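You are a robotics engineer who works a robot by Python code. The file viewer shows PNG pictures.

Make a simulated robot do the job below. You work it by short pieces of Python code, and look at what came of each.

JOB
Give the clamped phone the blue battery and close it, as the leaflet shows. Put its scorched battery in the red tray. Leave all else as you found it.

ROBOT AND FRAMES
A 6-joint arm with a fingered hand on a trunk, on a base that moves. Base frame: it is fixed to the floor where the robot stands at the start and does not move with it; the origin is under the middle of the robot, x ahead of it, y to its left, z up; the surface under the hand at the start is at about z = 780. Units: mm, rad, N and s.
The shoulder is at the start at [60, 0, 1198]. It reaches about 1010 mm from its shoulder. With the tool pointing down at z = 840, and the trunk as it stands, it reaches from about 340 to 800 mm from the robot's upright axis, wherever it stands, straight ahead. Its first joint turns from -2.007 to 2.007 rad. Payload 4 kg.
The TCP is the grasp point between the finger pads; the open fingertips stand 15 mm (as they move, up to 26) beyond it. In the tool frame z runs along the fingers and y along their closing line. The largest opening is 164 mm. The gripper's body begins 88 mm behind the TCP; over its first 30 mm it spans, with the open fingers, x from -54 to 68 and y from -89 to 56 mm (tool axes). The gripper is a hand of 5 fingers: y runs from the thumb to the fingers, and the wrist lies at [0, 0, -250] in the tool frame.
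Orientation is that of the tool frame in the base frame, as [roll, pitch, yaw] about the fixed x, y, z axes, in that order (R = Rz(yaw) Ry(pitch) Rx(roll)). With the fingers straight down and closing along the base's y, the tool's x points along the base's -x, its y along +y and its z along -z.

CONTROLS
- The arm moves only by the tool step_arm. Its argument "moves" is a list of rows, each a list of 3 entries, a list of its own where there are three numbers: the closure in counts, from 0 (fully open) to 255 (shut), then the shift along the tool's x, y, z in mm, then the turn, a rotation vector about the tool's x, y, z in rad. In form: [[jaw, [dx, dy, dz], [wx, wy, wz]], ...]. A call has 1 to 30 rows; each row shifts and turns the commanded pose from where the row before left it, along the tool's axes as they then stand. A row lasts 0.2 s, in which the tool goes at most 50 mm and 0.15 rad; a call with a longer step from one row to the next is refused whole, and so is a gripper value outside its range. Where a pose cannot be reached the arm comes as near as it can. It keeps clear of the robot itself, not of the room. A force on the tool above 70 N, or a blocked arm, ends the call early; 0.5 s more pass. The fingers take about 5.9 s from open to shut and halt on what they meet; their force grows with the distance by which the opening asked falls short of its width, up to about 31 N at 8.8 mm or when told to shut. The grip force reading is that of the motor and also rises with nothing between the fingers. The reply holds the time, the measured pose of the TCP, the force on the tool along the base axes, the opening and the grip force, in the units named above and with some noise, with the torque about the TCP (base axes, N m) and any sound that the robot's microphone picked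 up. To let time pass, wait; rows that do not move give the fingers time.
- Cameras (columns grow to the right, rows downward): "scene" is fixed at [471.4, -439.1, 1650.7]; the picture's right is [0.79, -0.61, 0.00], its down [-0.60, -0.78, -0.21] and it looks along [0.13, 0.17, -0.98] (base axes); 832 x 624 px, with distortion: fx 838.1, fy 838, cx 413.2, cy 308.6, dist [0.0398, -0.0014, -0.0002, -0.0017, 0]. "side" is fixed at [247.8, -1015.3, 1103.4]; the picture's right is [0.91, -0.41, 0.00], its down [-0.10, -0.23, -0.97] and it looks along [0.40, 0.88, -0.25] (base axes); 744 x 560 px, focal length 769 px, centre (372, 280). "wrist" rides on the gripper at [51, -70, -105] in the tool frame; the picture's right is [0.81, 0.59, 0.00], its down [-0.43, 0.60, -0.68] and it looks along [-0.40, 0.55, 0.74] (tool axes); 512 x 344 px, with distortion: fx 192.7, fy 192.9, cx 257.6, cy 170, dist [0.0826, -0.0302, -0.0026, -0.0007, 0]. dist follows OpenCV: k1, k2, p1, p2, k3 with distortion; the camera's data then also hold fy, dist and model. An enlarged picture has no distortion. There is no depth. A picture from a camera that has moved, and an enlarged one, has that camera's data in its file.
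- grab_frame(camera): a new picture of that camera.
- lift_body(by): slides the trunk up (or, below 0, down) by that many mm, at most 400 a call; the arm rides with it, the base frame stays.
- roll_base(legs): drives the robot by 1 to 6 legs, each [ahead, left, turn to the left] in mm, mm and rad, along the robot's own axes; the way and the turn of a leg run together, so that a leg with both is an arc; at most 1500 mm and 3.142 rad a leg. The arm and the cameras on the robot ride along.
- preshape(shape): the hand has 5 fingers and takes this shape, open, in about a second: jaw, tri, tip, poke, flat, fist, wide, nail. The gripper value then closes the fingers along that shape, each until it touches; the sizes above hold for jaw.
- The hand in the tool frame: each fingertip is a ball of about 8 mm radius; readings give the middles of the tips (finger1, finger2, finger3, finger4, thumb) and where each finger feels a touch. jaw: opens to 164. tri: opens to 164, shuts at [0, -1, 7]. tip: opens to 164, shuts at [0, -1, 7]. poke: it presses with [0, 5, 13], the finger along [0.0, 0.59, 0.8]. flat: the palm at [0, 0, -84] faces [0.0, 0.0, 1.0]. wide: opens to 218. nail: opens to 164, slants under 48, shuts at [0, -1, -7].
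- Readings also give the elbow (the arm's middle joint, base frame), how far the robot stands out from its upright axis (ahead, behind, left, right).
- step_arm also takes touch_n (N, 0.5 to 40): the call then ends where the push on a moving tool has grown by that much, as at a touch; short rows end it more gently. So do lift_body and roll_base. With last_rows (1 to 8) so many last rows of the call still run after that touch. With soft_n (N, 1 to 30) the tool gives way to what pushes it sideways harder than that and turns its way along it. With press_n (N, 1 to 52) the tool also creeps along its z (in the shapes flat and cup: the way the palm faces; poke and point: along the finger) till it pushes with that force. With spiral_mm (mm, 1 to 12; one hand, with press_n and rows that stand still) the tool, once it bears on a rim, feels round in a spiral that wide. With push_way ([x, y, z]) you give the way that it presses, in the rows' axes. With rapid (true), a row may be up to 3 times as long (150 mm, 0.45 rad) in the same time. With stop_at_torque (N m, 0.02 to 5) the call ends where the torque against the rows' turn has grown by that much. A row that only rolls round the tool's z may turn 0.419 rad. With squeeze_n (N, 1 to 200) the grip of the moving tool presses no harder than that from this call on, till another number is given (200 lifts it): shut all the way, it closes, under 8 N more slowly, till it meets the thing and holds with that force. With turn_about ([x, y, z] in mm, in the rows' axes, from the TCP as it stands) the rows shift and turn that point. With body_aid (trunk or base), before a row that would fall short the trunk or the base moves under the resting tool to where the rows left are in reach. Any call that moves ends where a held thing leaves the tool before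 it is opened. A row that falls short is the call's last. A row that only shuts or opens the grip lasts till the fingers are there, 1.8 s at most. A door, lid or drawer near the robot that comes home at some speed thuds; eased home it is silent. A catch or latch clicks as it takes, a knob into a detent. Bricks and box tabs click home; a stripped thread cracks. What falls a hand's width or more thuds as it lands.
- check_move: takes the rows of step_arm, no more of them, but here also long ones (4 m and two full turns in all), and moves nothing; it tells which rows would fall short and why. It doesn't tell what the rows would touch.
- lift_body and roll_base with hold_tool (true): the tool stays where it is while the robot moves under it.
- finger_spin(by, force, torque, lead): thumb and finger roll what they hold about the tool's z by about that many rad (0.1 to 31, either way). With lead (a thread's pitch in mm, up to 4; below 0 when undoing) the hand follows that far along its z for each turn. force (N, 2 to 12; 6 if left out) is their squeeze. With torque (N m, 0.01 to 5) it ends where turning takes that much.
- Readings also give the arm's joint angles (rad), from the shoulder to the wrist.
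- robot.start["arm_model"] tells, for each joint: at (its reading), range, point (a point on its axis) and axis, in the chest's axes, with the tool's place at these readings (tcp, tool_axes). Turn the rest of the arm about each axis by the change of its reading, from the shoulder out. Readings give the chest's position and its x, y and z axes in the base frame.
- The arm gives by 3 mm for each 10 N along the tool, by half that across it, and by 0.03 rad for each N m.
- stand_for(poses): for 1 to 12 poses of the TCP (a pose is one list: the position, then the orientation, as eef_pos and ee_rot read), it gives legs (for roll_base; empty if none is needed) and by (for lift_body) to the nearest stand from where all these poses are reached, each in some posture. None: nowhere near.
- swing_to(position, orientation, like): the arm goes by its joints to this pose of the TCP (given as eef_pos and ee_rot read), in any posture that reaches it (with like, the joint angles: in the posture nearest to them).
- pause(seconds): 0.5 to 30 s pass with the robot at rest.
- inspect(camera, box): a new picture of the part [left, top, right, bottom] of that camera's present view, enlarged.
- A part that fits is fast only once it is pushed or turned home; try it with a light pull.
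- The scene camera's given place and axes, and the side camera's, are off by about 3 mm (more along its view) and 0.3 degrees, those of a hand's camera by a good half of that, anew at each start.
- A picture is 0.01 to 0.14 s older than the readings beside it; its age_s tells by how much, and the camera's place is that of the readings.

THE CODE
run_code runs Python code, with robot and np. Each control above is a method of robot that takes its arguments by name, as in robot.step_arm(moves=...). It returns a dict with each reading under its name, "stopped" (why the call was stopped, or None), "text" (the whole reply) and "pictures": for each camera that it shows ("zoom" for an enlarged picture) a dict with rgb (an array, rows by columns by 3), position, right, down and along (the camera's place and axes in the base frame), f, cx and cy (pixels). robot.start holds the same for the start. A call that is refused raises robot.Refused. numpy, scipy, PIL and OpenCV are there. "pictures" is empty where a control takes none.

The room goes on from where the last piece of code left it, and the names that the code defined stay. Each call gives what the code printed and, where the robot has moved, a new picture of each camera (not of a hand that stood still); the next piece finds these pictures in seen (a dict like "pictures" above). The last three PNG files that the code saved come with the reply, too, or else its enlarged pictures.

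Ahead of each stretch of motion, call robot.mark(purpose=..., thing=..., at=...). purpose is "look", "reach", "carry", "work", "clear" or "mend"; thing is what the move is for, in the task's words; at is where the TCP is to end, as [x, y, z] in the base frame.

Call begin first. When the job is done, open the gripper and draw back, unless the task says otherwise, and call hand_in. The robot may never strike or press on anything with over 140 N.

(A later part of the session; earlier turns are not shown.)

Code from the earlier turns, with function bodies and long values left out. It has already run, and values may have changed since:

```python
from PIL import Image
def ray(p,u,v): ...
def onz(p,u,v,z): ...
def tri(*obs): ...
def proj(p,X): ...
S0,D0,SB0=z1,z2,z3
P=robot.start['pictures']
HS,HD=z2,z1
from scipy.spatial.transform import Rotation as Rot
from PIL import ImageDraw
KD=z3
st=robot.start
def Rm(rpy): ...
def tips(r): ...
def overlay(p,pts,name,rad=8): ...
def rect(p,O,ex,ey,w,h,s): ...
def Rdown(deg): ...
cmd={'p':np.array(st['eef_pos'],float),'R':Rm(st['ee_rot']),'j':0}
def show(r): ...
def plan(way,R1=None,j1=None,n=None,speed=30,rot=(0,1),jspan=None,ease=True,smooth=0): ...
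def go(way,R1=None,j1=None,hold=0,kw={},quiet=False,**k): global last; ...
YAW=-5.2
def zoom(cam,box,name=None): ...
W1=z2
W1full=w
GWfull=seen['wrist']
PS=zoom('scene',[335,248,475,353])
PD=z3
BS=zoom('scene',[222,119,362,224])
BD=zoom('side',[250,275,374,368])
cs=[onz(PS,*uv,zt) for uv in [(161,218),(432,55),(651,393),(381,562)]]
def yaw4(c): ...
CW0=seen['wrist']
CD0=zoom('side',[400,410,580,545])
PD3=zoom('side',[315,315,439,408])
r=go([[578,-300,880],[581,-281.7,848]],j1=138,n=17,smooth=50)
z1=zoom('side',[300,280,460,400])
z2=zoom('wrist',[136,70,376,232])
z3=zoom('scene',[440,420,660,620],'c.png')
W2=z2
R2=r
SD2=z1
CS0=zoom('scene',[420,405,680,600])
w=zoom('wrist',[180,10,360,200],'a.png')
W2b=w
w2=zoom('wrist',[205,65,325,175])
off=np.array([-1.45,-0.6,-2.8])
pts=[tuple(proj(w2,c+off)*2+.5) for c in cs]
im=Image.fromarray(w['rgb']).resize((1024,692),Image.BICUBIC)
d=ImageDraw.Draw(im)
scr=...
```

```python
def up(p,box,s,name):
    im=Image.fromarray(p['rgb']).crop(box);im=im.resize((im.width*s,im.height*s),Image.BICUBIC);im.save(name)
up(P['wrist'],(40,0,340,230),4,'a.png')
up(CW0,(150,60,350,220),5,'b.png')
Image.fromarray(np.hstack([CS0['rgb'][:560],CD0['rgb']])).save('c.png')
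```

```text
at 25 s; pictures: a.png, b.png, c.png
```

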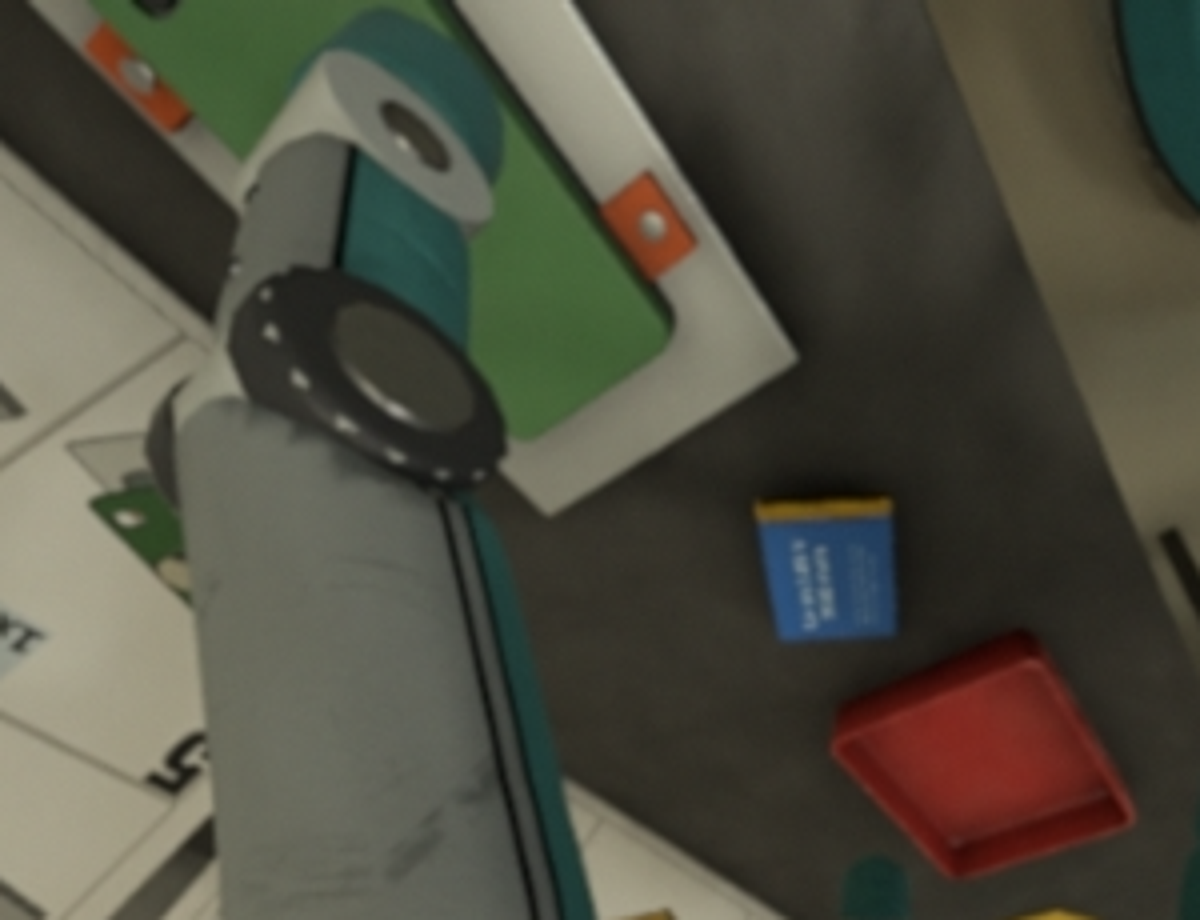

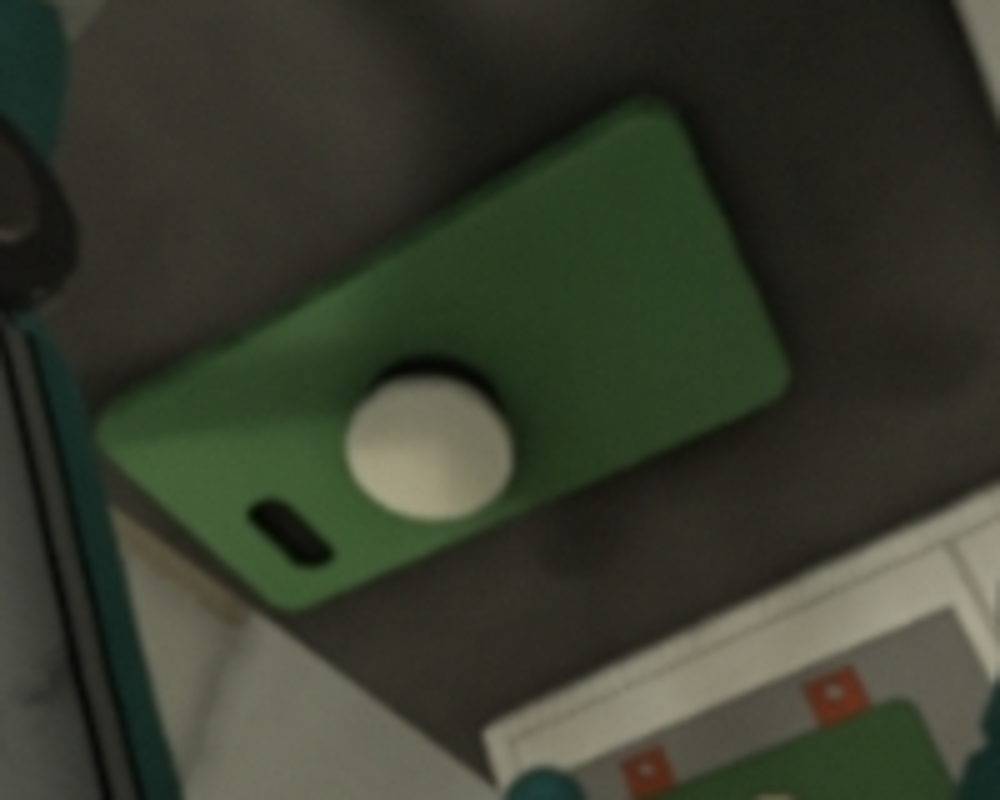

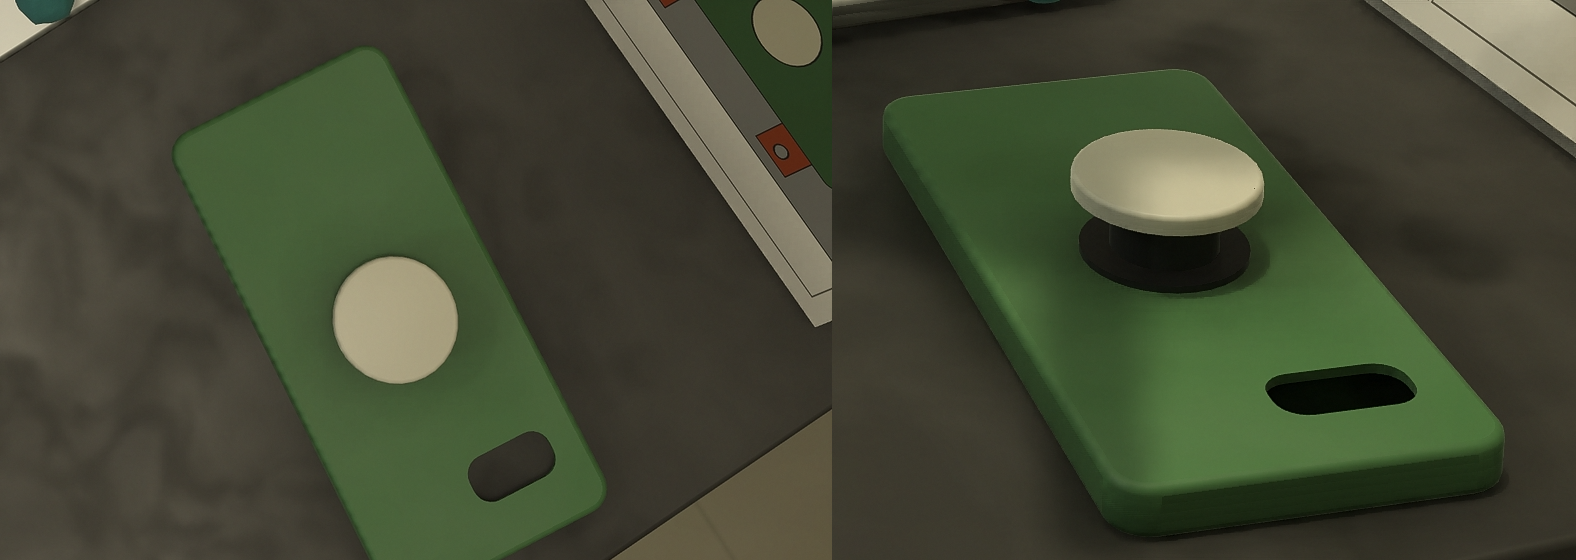

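```python
from scipy.optimize import least_squares
def camof(p):
    if np.allclose(p['position'],[471.4,-439.1,1650.7],atol=1): return 0
    if np.allclose(p['position'],[247.8,-1015.3,1103.4],atol=1): return 1
    return 2
def fixp(p,c,extra=None):
    q=dict(p);A=np.column_stack([p['right'],p['down'],p['along']])
    q['position']=p['position']+A@c[:3];A=A@Rot.from_rotvec(c[3:6]).as_matrix()
    if extra is not None:
        q['position']=q['position']+extra[:3];A=Rot.from_rotvec(extra[3:]).as_matrix()@A
    q['right'],q['down'],q['along']=A.T
    return q
W0=P['wrist']
u0=lambda u,v:(40+(u+.5)/4-.5,(v+.5)/4-.5)
u2=lambda u,v:((u+.5)/2-.5,(v+.5)/2-.5)
u5=lambda u,v:(150+(u+.5)/5-.5,60+(v+.5)/5-.5)
OBS={'knob':[(S0,405.5,286),(KD,366,139),(W1,259.5,100)],
'sNL':[(S0,233,263),(D0,150,235),(W2b,*u2(488,75)),(W0,*u0(651,226)),(W1full,272.5,23.5),(GWfull,273.5,36.5)],
'sSL':[(S0,365.5,473.5),(D0,245.5,354)],
'sSR':[(S0,580.5,340),(D0,579,309),(W2b,*u2(408,618)),(W0,*u0(137,77)),(W1,236,200)],
'sNR':[(S0,445.5,133.5),(SD2,473,296),(W2b,*u2(713,458))],
'pNL':[(S0,131,167),(D0,59,206),(W0,*u0(798,357))],
'pNR':[(S0,398,8),(D0,428,163),(W0,*u0(550,517))],
'pSL':[(S0,415,623),(D0,261,478)],
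'pSR':[(S0,689,449),(D0,714,410),(W2,170,276),(W1,168,251)],
'l1':[(S0,497,406),(D0,445,297),(W2b,*u2(287,564)),(W1,160,162)],
'l2':[(S0,526,387),(D0,490,291),(W2b,*u2(323,594)),(W1,183,181)],
'bNL':[(BS,248,137),(BD,273,196),(W0,*u0(896,636))],
'bNR':[(BS,555,113),(BD,514,206),(W0,*u0(780,642))],
'knob2':[(CS0,395.5,319.5),(CD0,1167.5-832,175),(CW0,*u5(430,452))],
}
wp=[W0,W1,W1full,GWfull,W2,W2b,CW0]
def bundle():
    names=list(OBS);X0=np.array([tri(*OBS[n][:2])[0] for n in names]);nw=len(wp)
    def unpack(x): return x[:18].reshape(3,6),x[18:18+6*nw].reshape(nw,6),x[18+6*nw:].reshape(-1,3)
    def res(x):
        C,E,X=unpack(x);o=[]
        for n,Xn in zip(names,X):
            for p,u,v in OBS[n]:
                c=camof(p);e=E[[i for i,w in enumerate(wp) if w is p][0]] if c==2 else None
                s=(0.003 if c==2 else 0.0004)*(2 if n[0] in 'pb' else 1)
                o+=list((proj(fixp(p,C[c],e),Xn)-[u,v])/p['f']/s)
        o+=list((C/np.array([[2,2,4,.004,.004,.004]]*2+[[1.2,1.2,2.5,.0025,.0025,.0025]])).ravel())
        o+=list((E/np.array([.4,.4,.4,.001,.001,.001])).ravel())
        o.append((X[names.index('knob2')][2]-(790.9+16.2))/0.8)
        return np.array(o)
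    s=least_squares(res,np.r_[np.zeros(18+6*nw),X0.ravel()],x_scale='jac')
    C,E,X=unpack(s.x);print('cost',s.cost,len(s.fun)-len(s.x));print(C*[1,1,1,1e3,1e3,1e3]);print(E*[1,1,1,1e3,1e3,1e3])
    for n,a,b in zip(names,X,X0): print(n,a,a-b)
    return C,dict(zip(names,X))
CC,LM=bundle()
F=lambda p:fixp(p,CC[camof(p)])
print(tri((F(PS),163,219),(F(PD),157,194)),tri((F(PS),381,559),(F(PD),272,321)))
overlay(F(SD2),tips(R2),'a.png');overlay(F(W2),tips(R2),'b.png');overlay(F(HS),tips(st),'c.png')
```

```text
cost 14.17326292918218 55
[[-0.16  0.63  1.97 -3.23 -0.27 -1.94]
 [-1.22  1.2  -0.21 -2.41  1.19  0.27]
 [-0.07  0.47 -4.36  0.51 -0.82  0.04]]
[[ 0.04 -0.05  0.07 -0.1  -0.13 -0.29]
 [-0.16 -0.34  0.06 -0.27  0.22 -0.37]
 [-0.06 -0.12 -0.   -0.14  0.07 -0.02]
 [-0.25 -0.29 -0.03 -0.25  0.21 -0.05]
 [-0.03  0.02 -0.04  0.06  0.06 -0.02]
 [ 0.28  0.78 -0.05  0.76 -0.22  0.48]
 [ 0.24  0.01  0.11 -0.06 -0.33  0.17]]
knob [ 577.23 -288.65  827.41] [-1.71 -1.94 -2.9 ]
sNL [ 532.13 -234.68  799.14] [-1.73 -2.58 -2.44]
sSL [ 523.15 -333.77  798.76] [-1.72 -2.38 -2.27]
sSR [ 622.56 -343.01  799.31] [-1.71 -2.15 -2.46]
sNR [ 631.67 -243.55  799.16] [-1.86 -2.54 -2.53]
pNL [ 523.07 -175.03  790.49] [-1.85 -2.6  -2.65]
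pNR [ 650.41 -186.73  791.2 ] [-1.75 -2.03 -3.09]
pSL [ 503.81 -391.03  789.6 ] [-1.7  -2.41 -2.04]
pSR [ 631.26 -402.72  790.4 ] [-1.71 -2.25 -2.17]
l1 [ 578.72 -345.1   810.64] [-1.67 -2.17 -2.46]
l2 [ 592.29 -346.    810.58] [-1.65 -2.1  -2.52]
bNL [564.45 -51.74 799.09] [-1.78 -2.49 -3.06]
bNR [611.49 -81.82 799.19] [-1.8  -2.31 -3.13]
knob2 [ 562.38 -529.39  806.94] [-1.79 -2.15 -1.86]
(array([ 553.72, -245.06,  806.32]), [0.0, 0.0]) (array([ 547.31, -315.75,  806.69]), [0.3, 0.3])
at 25 s; pictures: a.png, b.png, c.png
```

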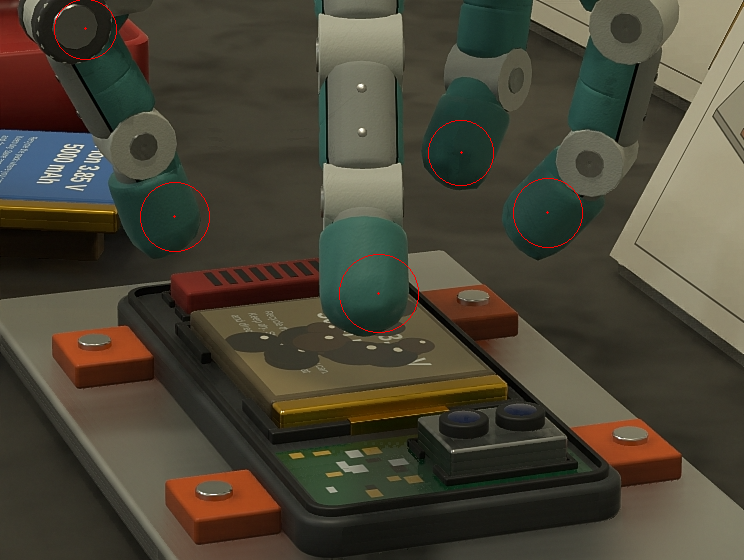

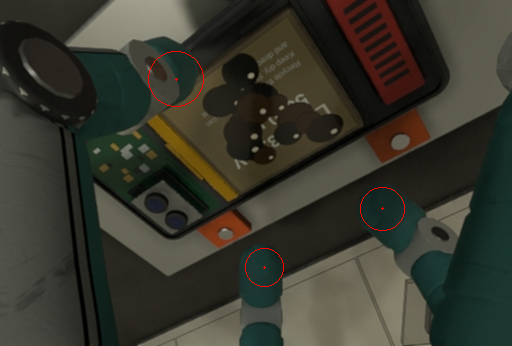

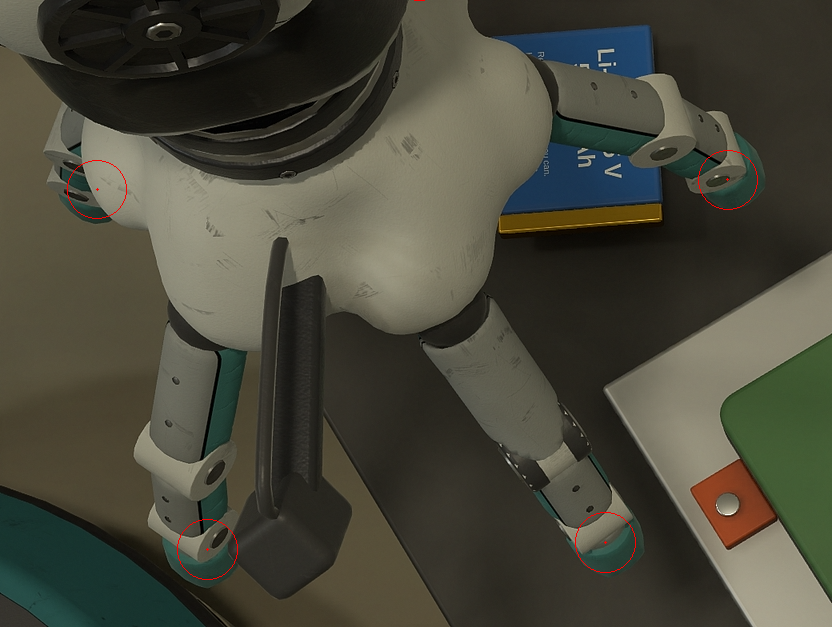

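```python
robot.mark(purpose='reach',thing='scorched battery',at=[582,-283.5,816])
r=go([[581.6,-283.5,830],[581.6,-283.5,811]],j1=146,n=14,kw=dict(touch_n=1.5))
z1=zoom('side',[315,305,439,398]);overlay(F(z1),tips(r),'a.png')
z2=zoom('wrist',[166,90,346,212]);overlay(F(z2),tips(r),'b.png')
```

```text
t: 28.1
eef_pos: [581.3, -284.1, 818.3]
ee_rot: [-3.14, 0.001, 1.482]
ft_force: [0.5, -0.3, 0.6]
torque: [0.02, 0.0, 0.03]
gripper_width: 71.2
grip_force: 0.1
shape: tip
fingertips: [[111.1, -36.1, -9.0], [26.1, 35.2, 6.7], [-24.9, 35.7, 5.6], [-110.9, -35.3, -8.6], [-0.1, -43.0, 5.9]]
touch: [-, [30.1, 30.9, 15.0], -, -, -]
joint angles: [0.499, 0.972, 0.0, 1.511, -0.002, 0.658, -0.407]
elbow: [335.9, -149.2, 1361.6]
joints allow a turn about the tool's z of: [3.316, -2.618]
trunk travel left (down, up): [-726.0, 264.0]
robot x, y, heading: [-1.4, 0.7, 0.003]
stands out: [655.0, 308.0, 308.0, 405.0]
chest position: [2.9, -0.6, 1198.8]
chest axes: [[1.0, 0.0, -0.0018], [0.0, 1.0, 0.0003], [0.0018, -0.0003, 1.0]]
stopped in row 13: the force on the tool changed by as much as was asked; the commanded pose now lies on the row's line, as far along as the tool got
cmd [ 581.3 -284.1  818.3]
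at 28 s; pictures: scene, wrist, side, a.png, b.png
```

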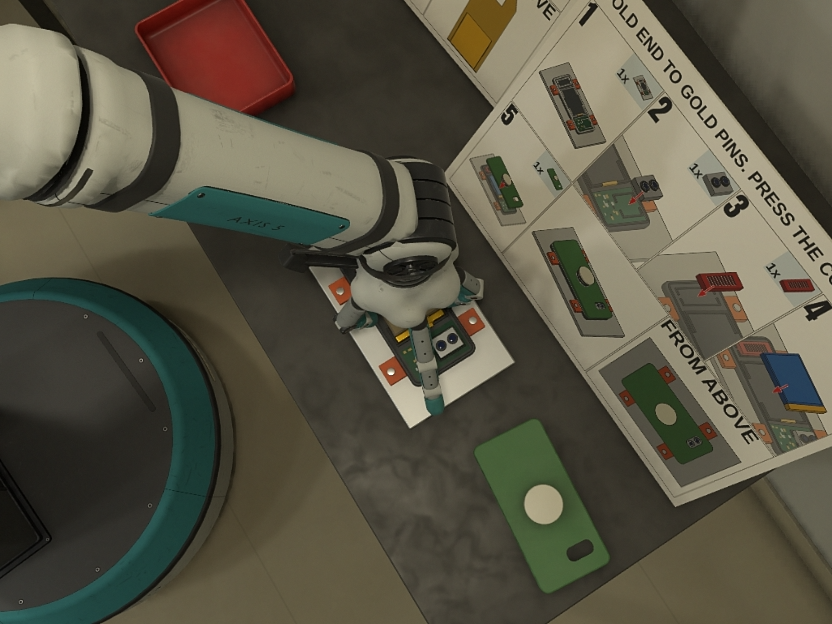

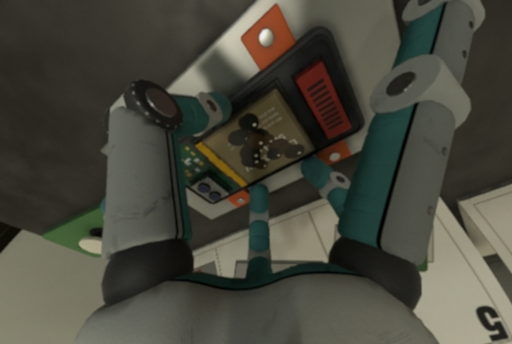

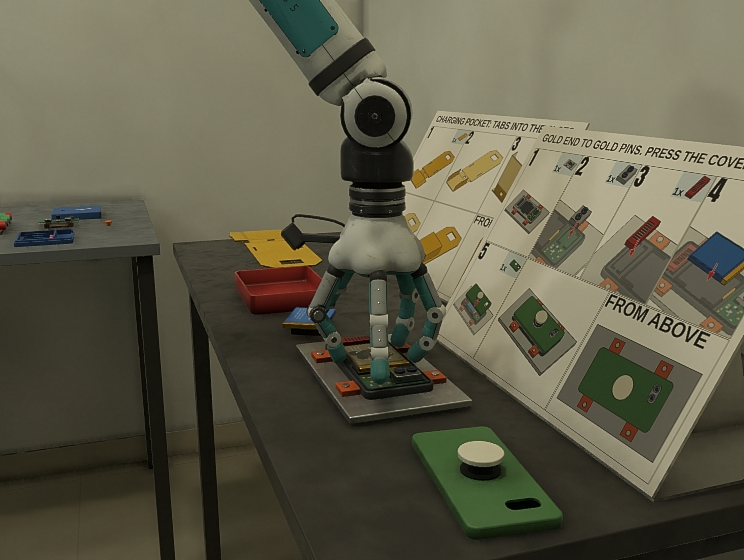

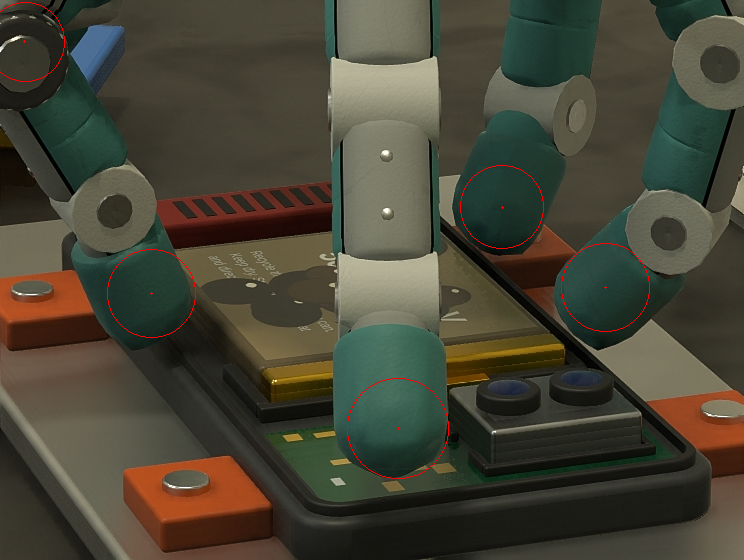

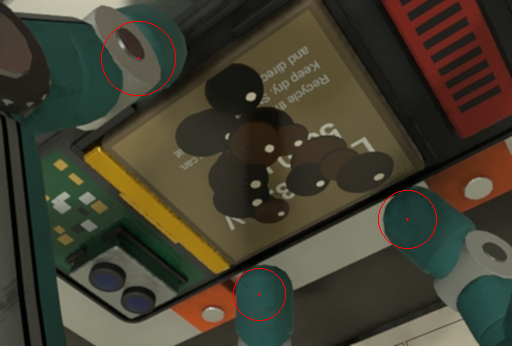

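```python
W3=z2;R3=r;W3full=seen['wrist']
Z=[0,0,0]
r=robot.step_arm(moves=[[146,Z,Z]]*3+[[255,Z,Z]]*3,press_n=3,squeeze_n=10);last=r;show(r)
cmd.update(p=np.array(r['eef_pos'],float),j=255)
z1=zoom('side',[315,305,439,398]);overlay(F(z1),tips(r),'a.png')
z2=zoom('wrist',[166,90,346,212]);overlay(F(z2),tips(r),'b.png')
```

```text
t: 30.6
eef_pos: [581.3, -284.0, 818.6]
ee_rot: [3.141, 0.002, 1.48]
ft_force: [0.7, 1.3, 2.6]
mean force: [0.74, 0.32, 2.51]
torque: [-0.01, 0.01, -0.01]
gripper_width: 59.4
grip_force: 7.3
shape: tip
fingertips: [[102.3, -33.2, -2.5], [21.6, 30.6, 5.7], [-21.9, 30.6, 6.1], [-105.1, -35.2, -5.3], [-0.5, -34.5, 4.6]]
touch: [-, [24.3, 27.8, 14.8], [-24.2, 26.6, 15.2], -, [-0.2, -31.0, 11.1]]
joint angles: [0.499, 0.972, 0.0, 1.511, -0.002, 0.658, -0.407]
elbow: [335.9, -149.2, 1361.6]
joints allow a turn about the tool's z of: [3.316, -2.618]
trunk travel left (down, up): [-726.0, 264.0]
robot x, y, heading: [-1.4, 0.7, 0.003]
stands out: [652.0, 308.0, 308.0, 399.0]
chest position: [2.9, -0.4, 1198.8]
chest axes: [[1.0, 0.0, -0.0017], [0.0, 1.0, 0.0002], [0.0017, -0.0002, 1.0]]
at 31 s; pictures: scene, wrist, side, a.png, b.png
```

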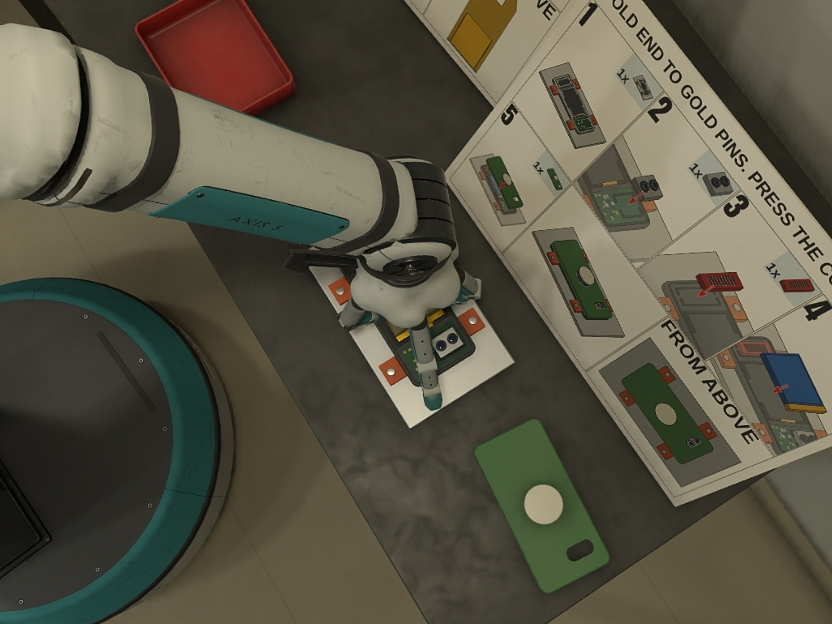

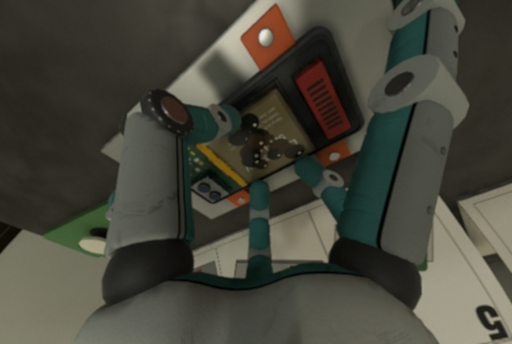

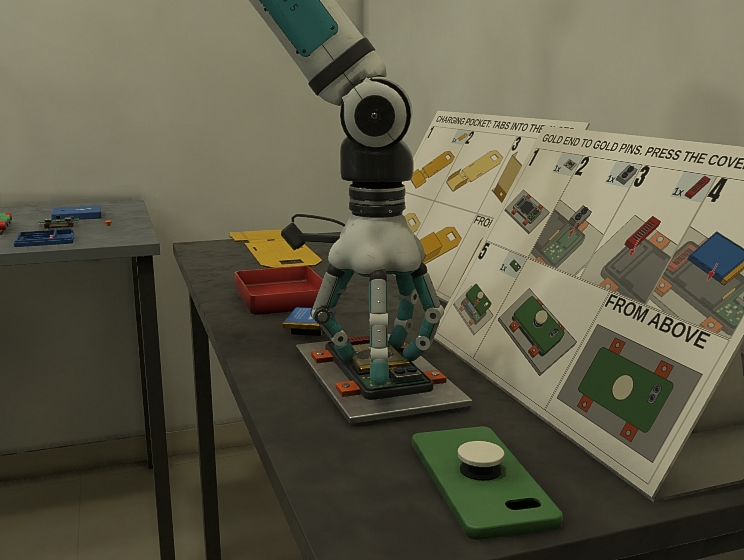

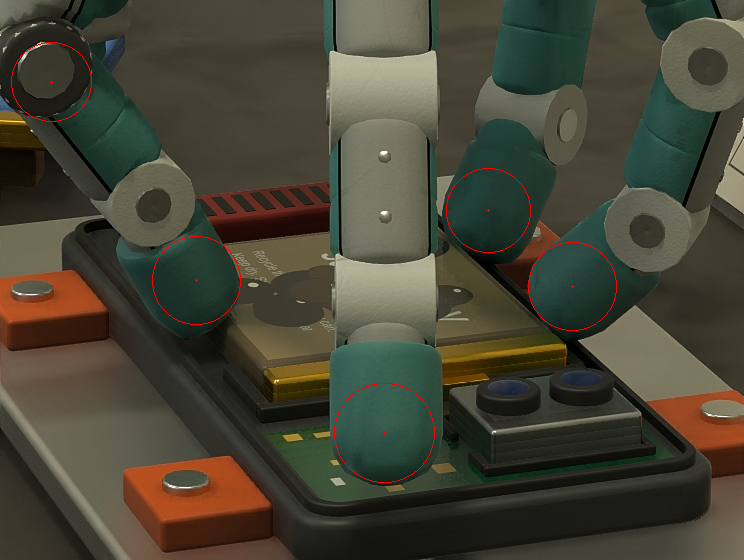

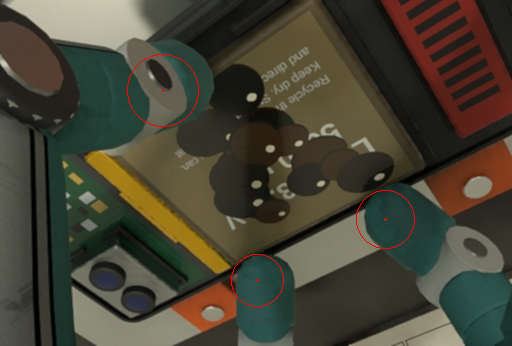

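```python
R4=r;W4=z2;D4=z1
g=robot.grab_frame(camera='side');print(g['text'],g.keys())
up(PD3,(40,130,400,400),3,'a.png')
up(PD3,(380,230,740,500),3,'b.png')
z=zoom('side',[326,335,366,370],'c.png')
```

```text
taken dict_keys(['stopped', 'text', 'taken', 'pictures'])
at 31 s; pictures: a.png, b.png, c.png
```

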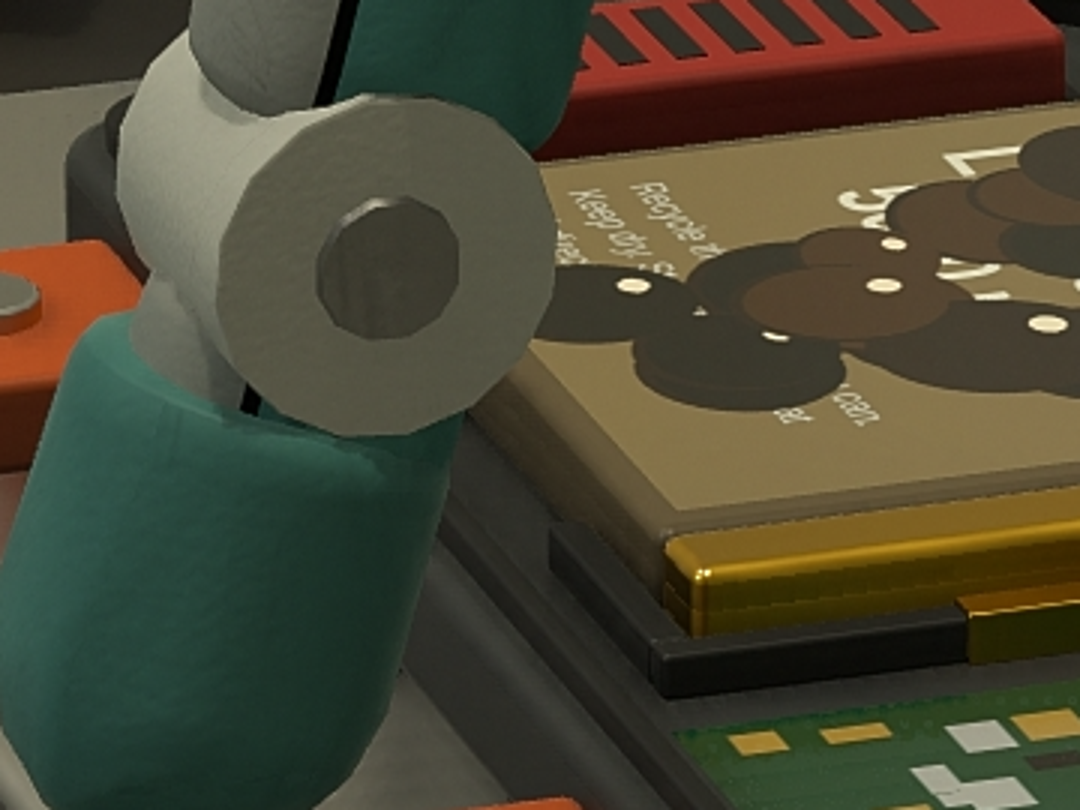

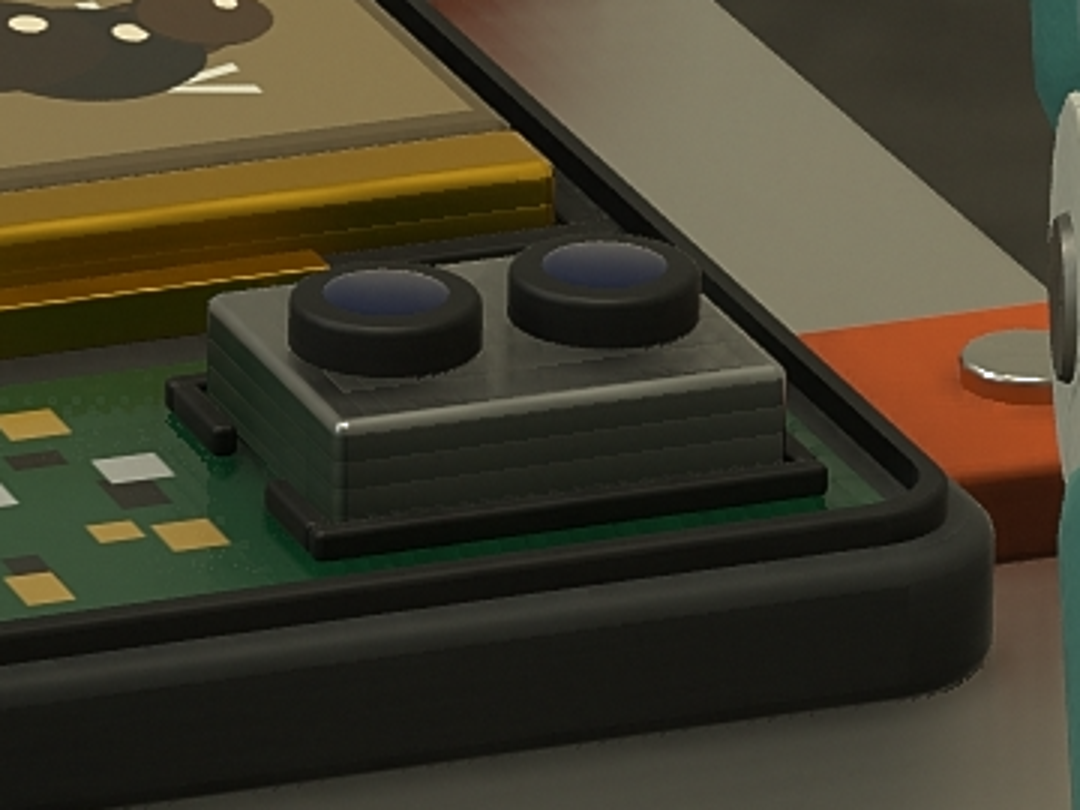

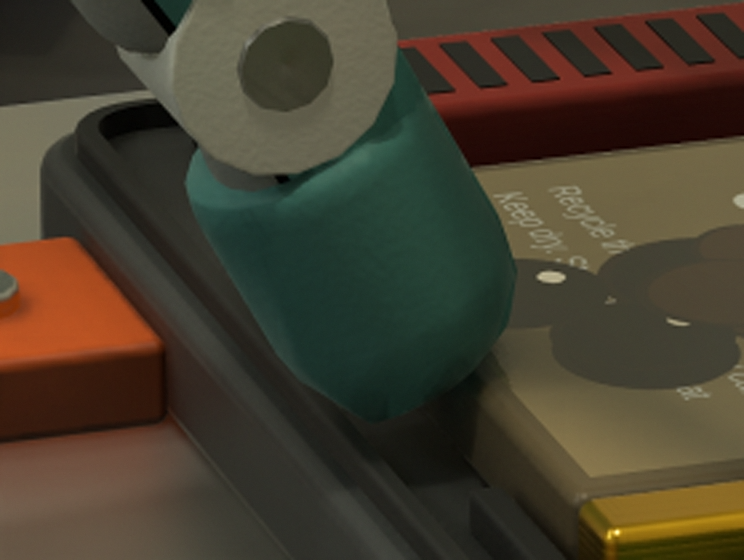

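```python
robot.mark(purpose='mend',thing='scorched battery',at=[581.3,-284,832])
r=go([cmd['p']],j1=150,n=1,quiet=True)
r=go([cmd['p']+[0,0,14]],j1=140,n=3,quiet=True)
r=robot.preshape(shape='nail');show(r);cmd['j']=0
r=go([cmd['p']],j1=146,n=2)
z1=zoom('side',[305,295,455,398]);overlay(F(z1),tips(r),'a.png')
```

```text
t: 33.6
eef_pos: [581.4, -283.8, 830.4]
ee_rot: [-3.14, 0.0, 1.482]
ft_force: [0.7, -0.3, -0.4]
torque: [-0.02, -0.03, 0.03]
gripper_width: 153.8
grip_force: 0.1
shape: nail
fingertips: [[112.2, -35.9, -10.4], [52.4, 70.8, 7.3], [-51.8, 71.6, 6.8], [-113.0, -36.9, -10.9], [-0.1, -88.8, 7.2]]
joint angles: [0.499, 0.948, 0.0, 1.52, -0.003, 0.674, -0.407]
elbow: [331.2, -147.2, 1372.0]
trunk travel left (down, up): [-726.0, 264.0]
robot x, y, heading: [-1.4, 0.7, 0.003]
stands out: [669.0, 308.0, 308.0, 407.0]
chest position: [3.0, -0.6, 1198.8]
chest axes: [[1.0, 0.0, -0.0018], [0.0, 1.0, 0.0003], [0.0018, -0.0003, 1.0]]
t: 36.5
eef_pos: [581.4, -283.8, 830.4]
ee_rot: [-3.14, 0.0, 1.482]
ft_force: [-0.7, -0.1, 0.8]
mean force: [-0.1, 0.11, 0.1]
torque: [0.0, -0.02, 0.02]
gripper_width: 69.7
grip_force: 0.1
shape: nail
fingertips: [[110.1, -36.2, -8.6], [25.3, 33.4, 4.7], [-25.5, 34.3, 5.0], [-110.9, -35.7, -8.9], [-0.7, -43.9, 3.9]]
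joint angles: [0.499, 0.948, 0.0, 1.52, -0.003, 0.674, -0.407]
elbow: [331.2, -147.2, 1372.0]
joints allow a turn about the tool's z of: [3.316, -2.618]
trunk travel left (down, up): [-726.0, 264.0]
robot x, y, heading: [-1.4, 0.7, 0.003]
stands out: [656.0, 308.0, 308.0, 406.0]
chest position: [3.0, -0.6, 1198.8]
chest axes: [[1.0, 0.0, -0.0018], [0.0, 1.0, 0.0003], [0.0018, -0.0003, 1.0]]
cmd [ 581.3 -284.   832.6]
at 37 s; pictures: scene, wrist, side, a.png
```

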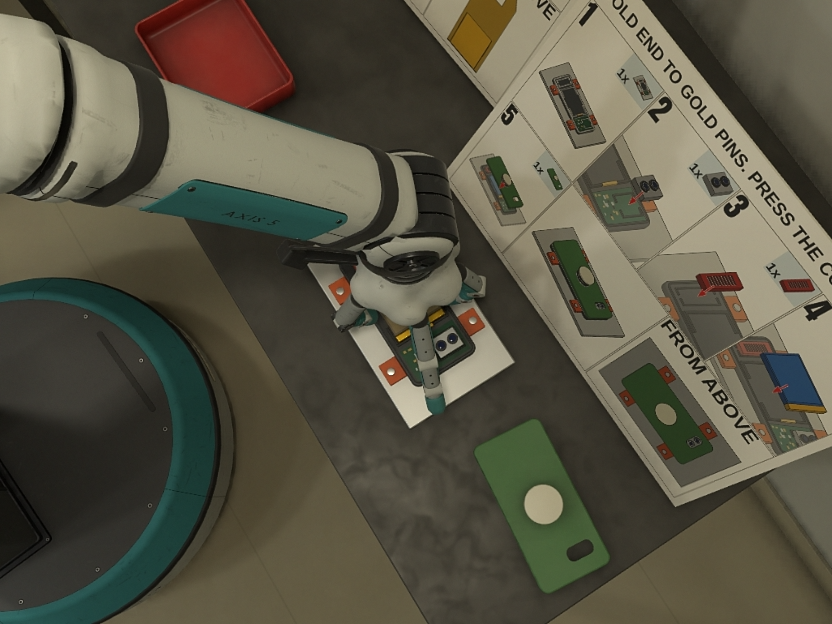

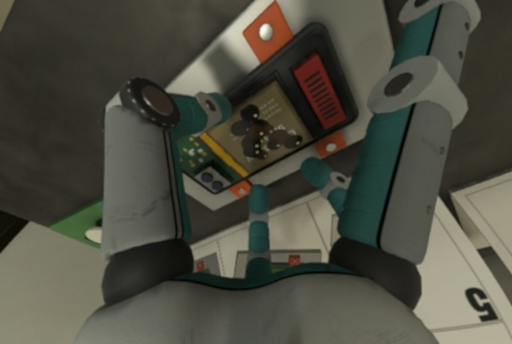

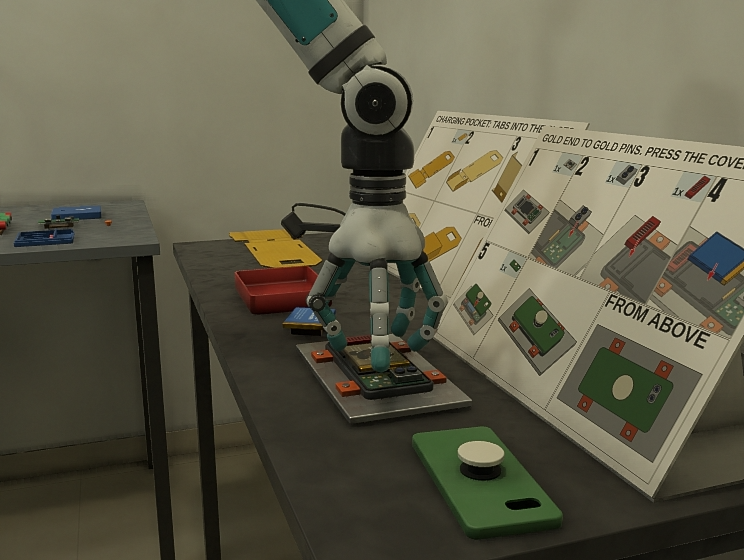

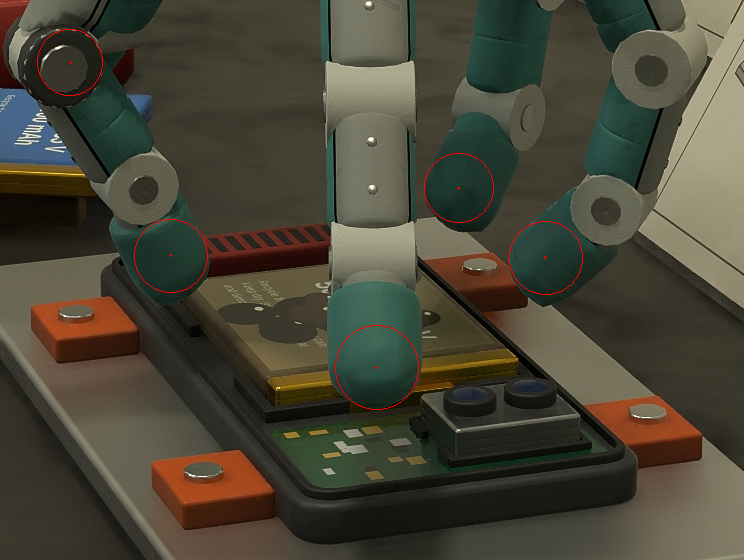

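```python
cmd['p']=np.array(r['eef_pos'],float)
robot.mark(purpose='reach',thing='scorched battery',at=[581.4,-283.8,813])
Rt=Rdown(YAW)@Rot.from_rotvec([-0.018,0,0]).as_matrix()
r=go([[581.4,-283.8,809]],Rt,j1=154,n=12,rot=(0,.5),kw=dict(touch_n=1.5))
z1=zoom('side',[315,305,439,398]);overlay(F(z1),tips(r),'a.png')
z2=zoom('wrist',[166,90,346,212]);overlay(F(z2),tips(r),'b.png')
```

```text
t: 39.4
eef_pos: [581.2, -283.8, 813.6]
ee_rot: [3.127, 0.004, 1.482]
ft_force: [0.3, 0.1, 0.0]
torque: [0.02, -0.03, 0.0]
gripper_width: 65.4
grip_force: 0.1
shape: nail
fingertips: [[112.9, -37.0, -11.1], [23.8, 32.3, 2.0], [-24.1, 32.9, 1.9], [-112.8, -36.6, -11.0], [0.0, -41.7, 3.4]]
touch: [-, [24.1, 30.1, 12.1], -, -, -]
joint angles: [0.501, 0.976, 0.0, 1.52, 0.007, 0.628, -0.417]
elbow: [336.2, -153.9, 1361.3]
joints allow a turn about the tool's z of: [3.316, -2.443]
trunk travel left (down, up): [-726.0, 264.0]
robot x, y, heading: [-1.4, 0.7, 0.003]
stands out: [657.0, 308.0, 308.0, 406.0]
chest position: [2.9, -0.6, 1198.8]
chest axes: [[1.0, 0.0, -0.0018], [0.0, 1.0, 0.0003], [0.0018, -0.0003, 1.0]]
stopped in row 11: the force on the tool changed by as much as was asked; the commanded pose now lies on the row's line, as far along as the tool got
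cmd [ 581.2 -283.8  813.6]
at 39 s; pictures: scene, wrist, side, a.png, b.png
```

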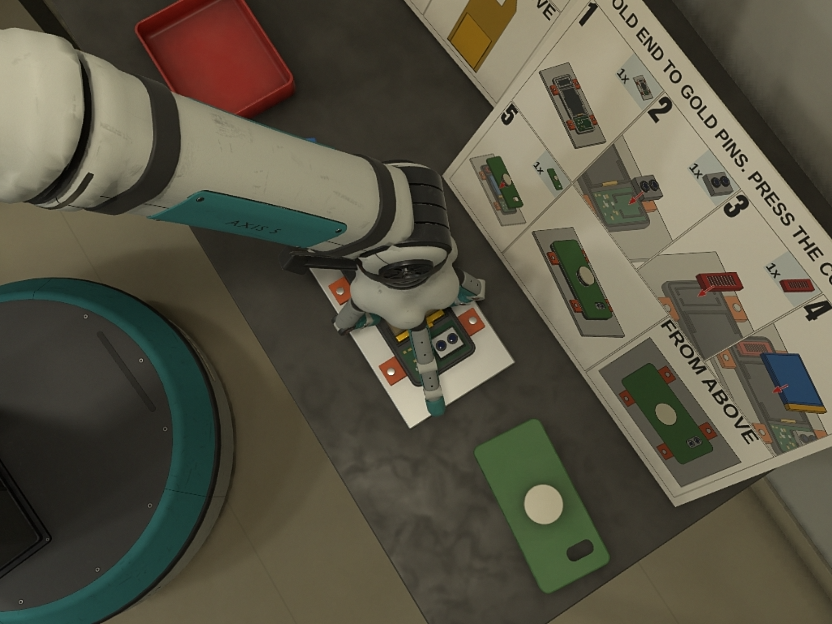

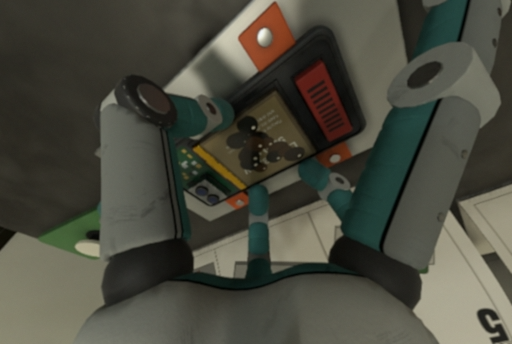

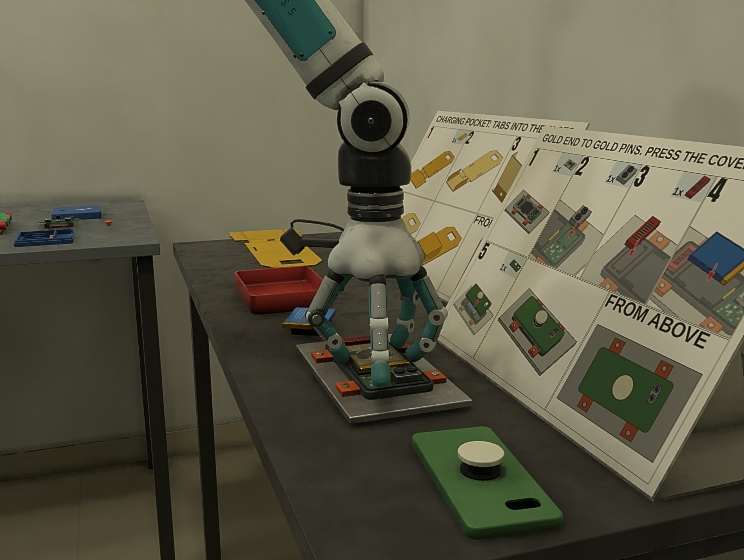

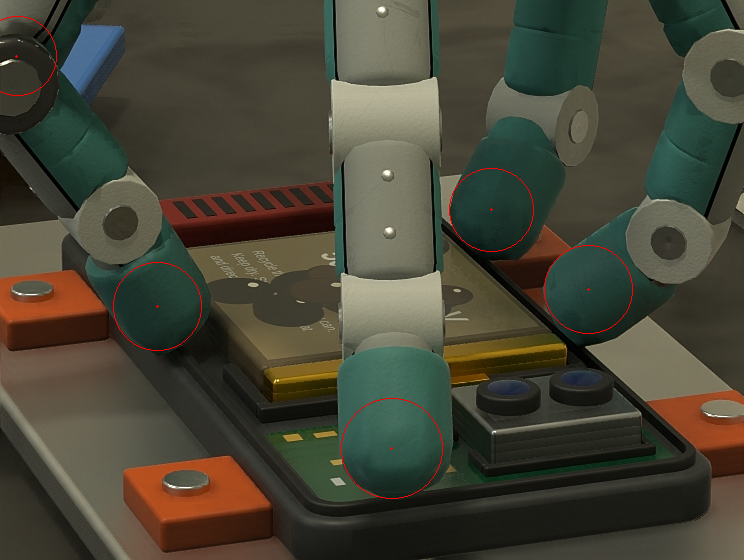

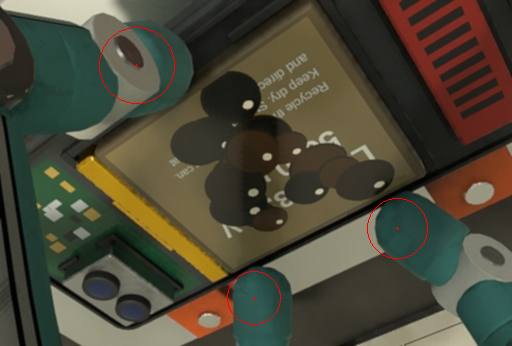

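```python
rows=[[159,[0,1.0,0.8],Z]]+[[159,Z,Z]]*2+[[164,[0,0,0.8],Z]]+[[164,Z,Z]]*2+[[169,Z,Z]]*4
r=robot.step_arm(moves=rows,press_n=3,squeeze_n=15);last=r;show(r)
cmd.update(p=np.array(r['eef_pos'],float),j=169)
z1=zoom('side',[315,305,439,398]);overlay(F(z1),tips(r),'a.png')
z2=zoom('wrist',[166,90,346,212]);overlay(F(z2),tips(r),'b.png')
z=zoom('side',[326,335,366,370],'c.png')
```

```text
t: 41.8
eef_pos: [583.5, -284.8, 811.0]
ee_rot: [3.129, 0.0, 1.48]
ft_force: [-2.5, 1.1, 2.6]
mean force: [-2.66, 0.92, 2.85]
torque: [0.03, 0.1, -0.05]
gripper_width: 59.7
grip_force: 15.1
shape: nail
fingertips: [[98.6, -32.4, 0.2], [21.6, 31.2, 0.2], [-19.1, 27.9, -0.8], [-97.9, -32.2, 0.5], [0.2, -39.2, 1.4]]
touch: [-, [22.9, 26.2, 7.8], [-20.9, 23.5, 7.1], -, [0.4, -40.4, 9.0]]
joint angles: [0.499, 0.983, 0.0, 1.51, 0.005, 0.635, -0.414]
elbow: [335.5, -153.2, 1358.4]
joints allow a turn about the tool's z of: [3.316, -2.443]
trunk travel left (down, up): [-726.0, 264.0]
robot x, y, heading: [-1.4, 0.7, 0.003]
stands out: [658.0, 308.0, 308.0, 392.0]
chest position: [0.7, -0.1, 1197.0]
chest axes: [[1.0, 0.0, -0.0014], [0.0, 1.0, 0.0002], [0.0014, -0.0002, 1.0]]
at 42 s; pictures: scene, wrist, side, a.png, b.png, c.png
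```

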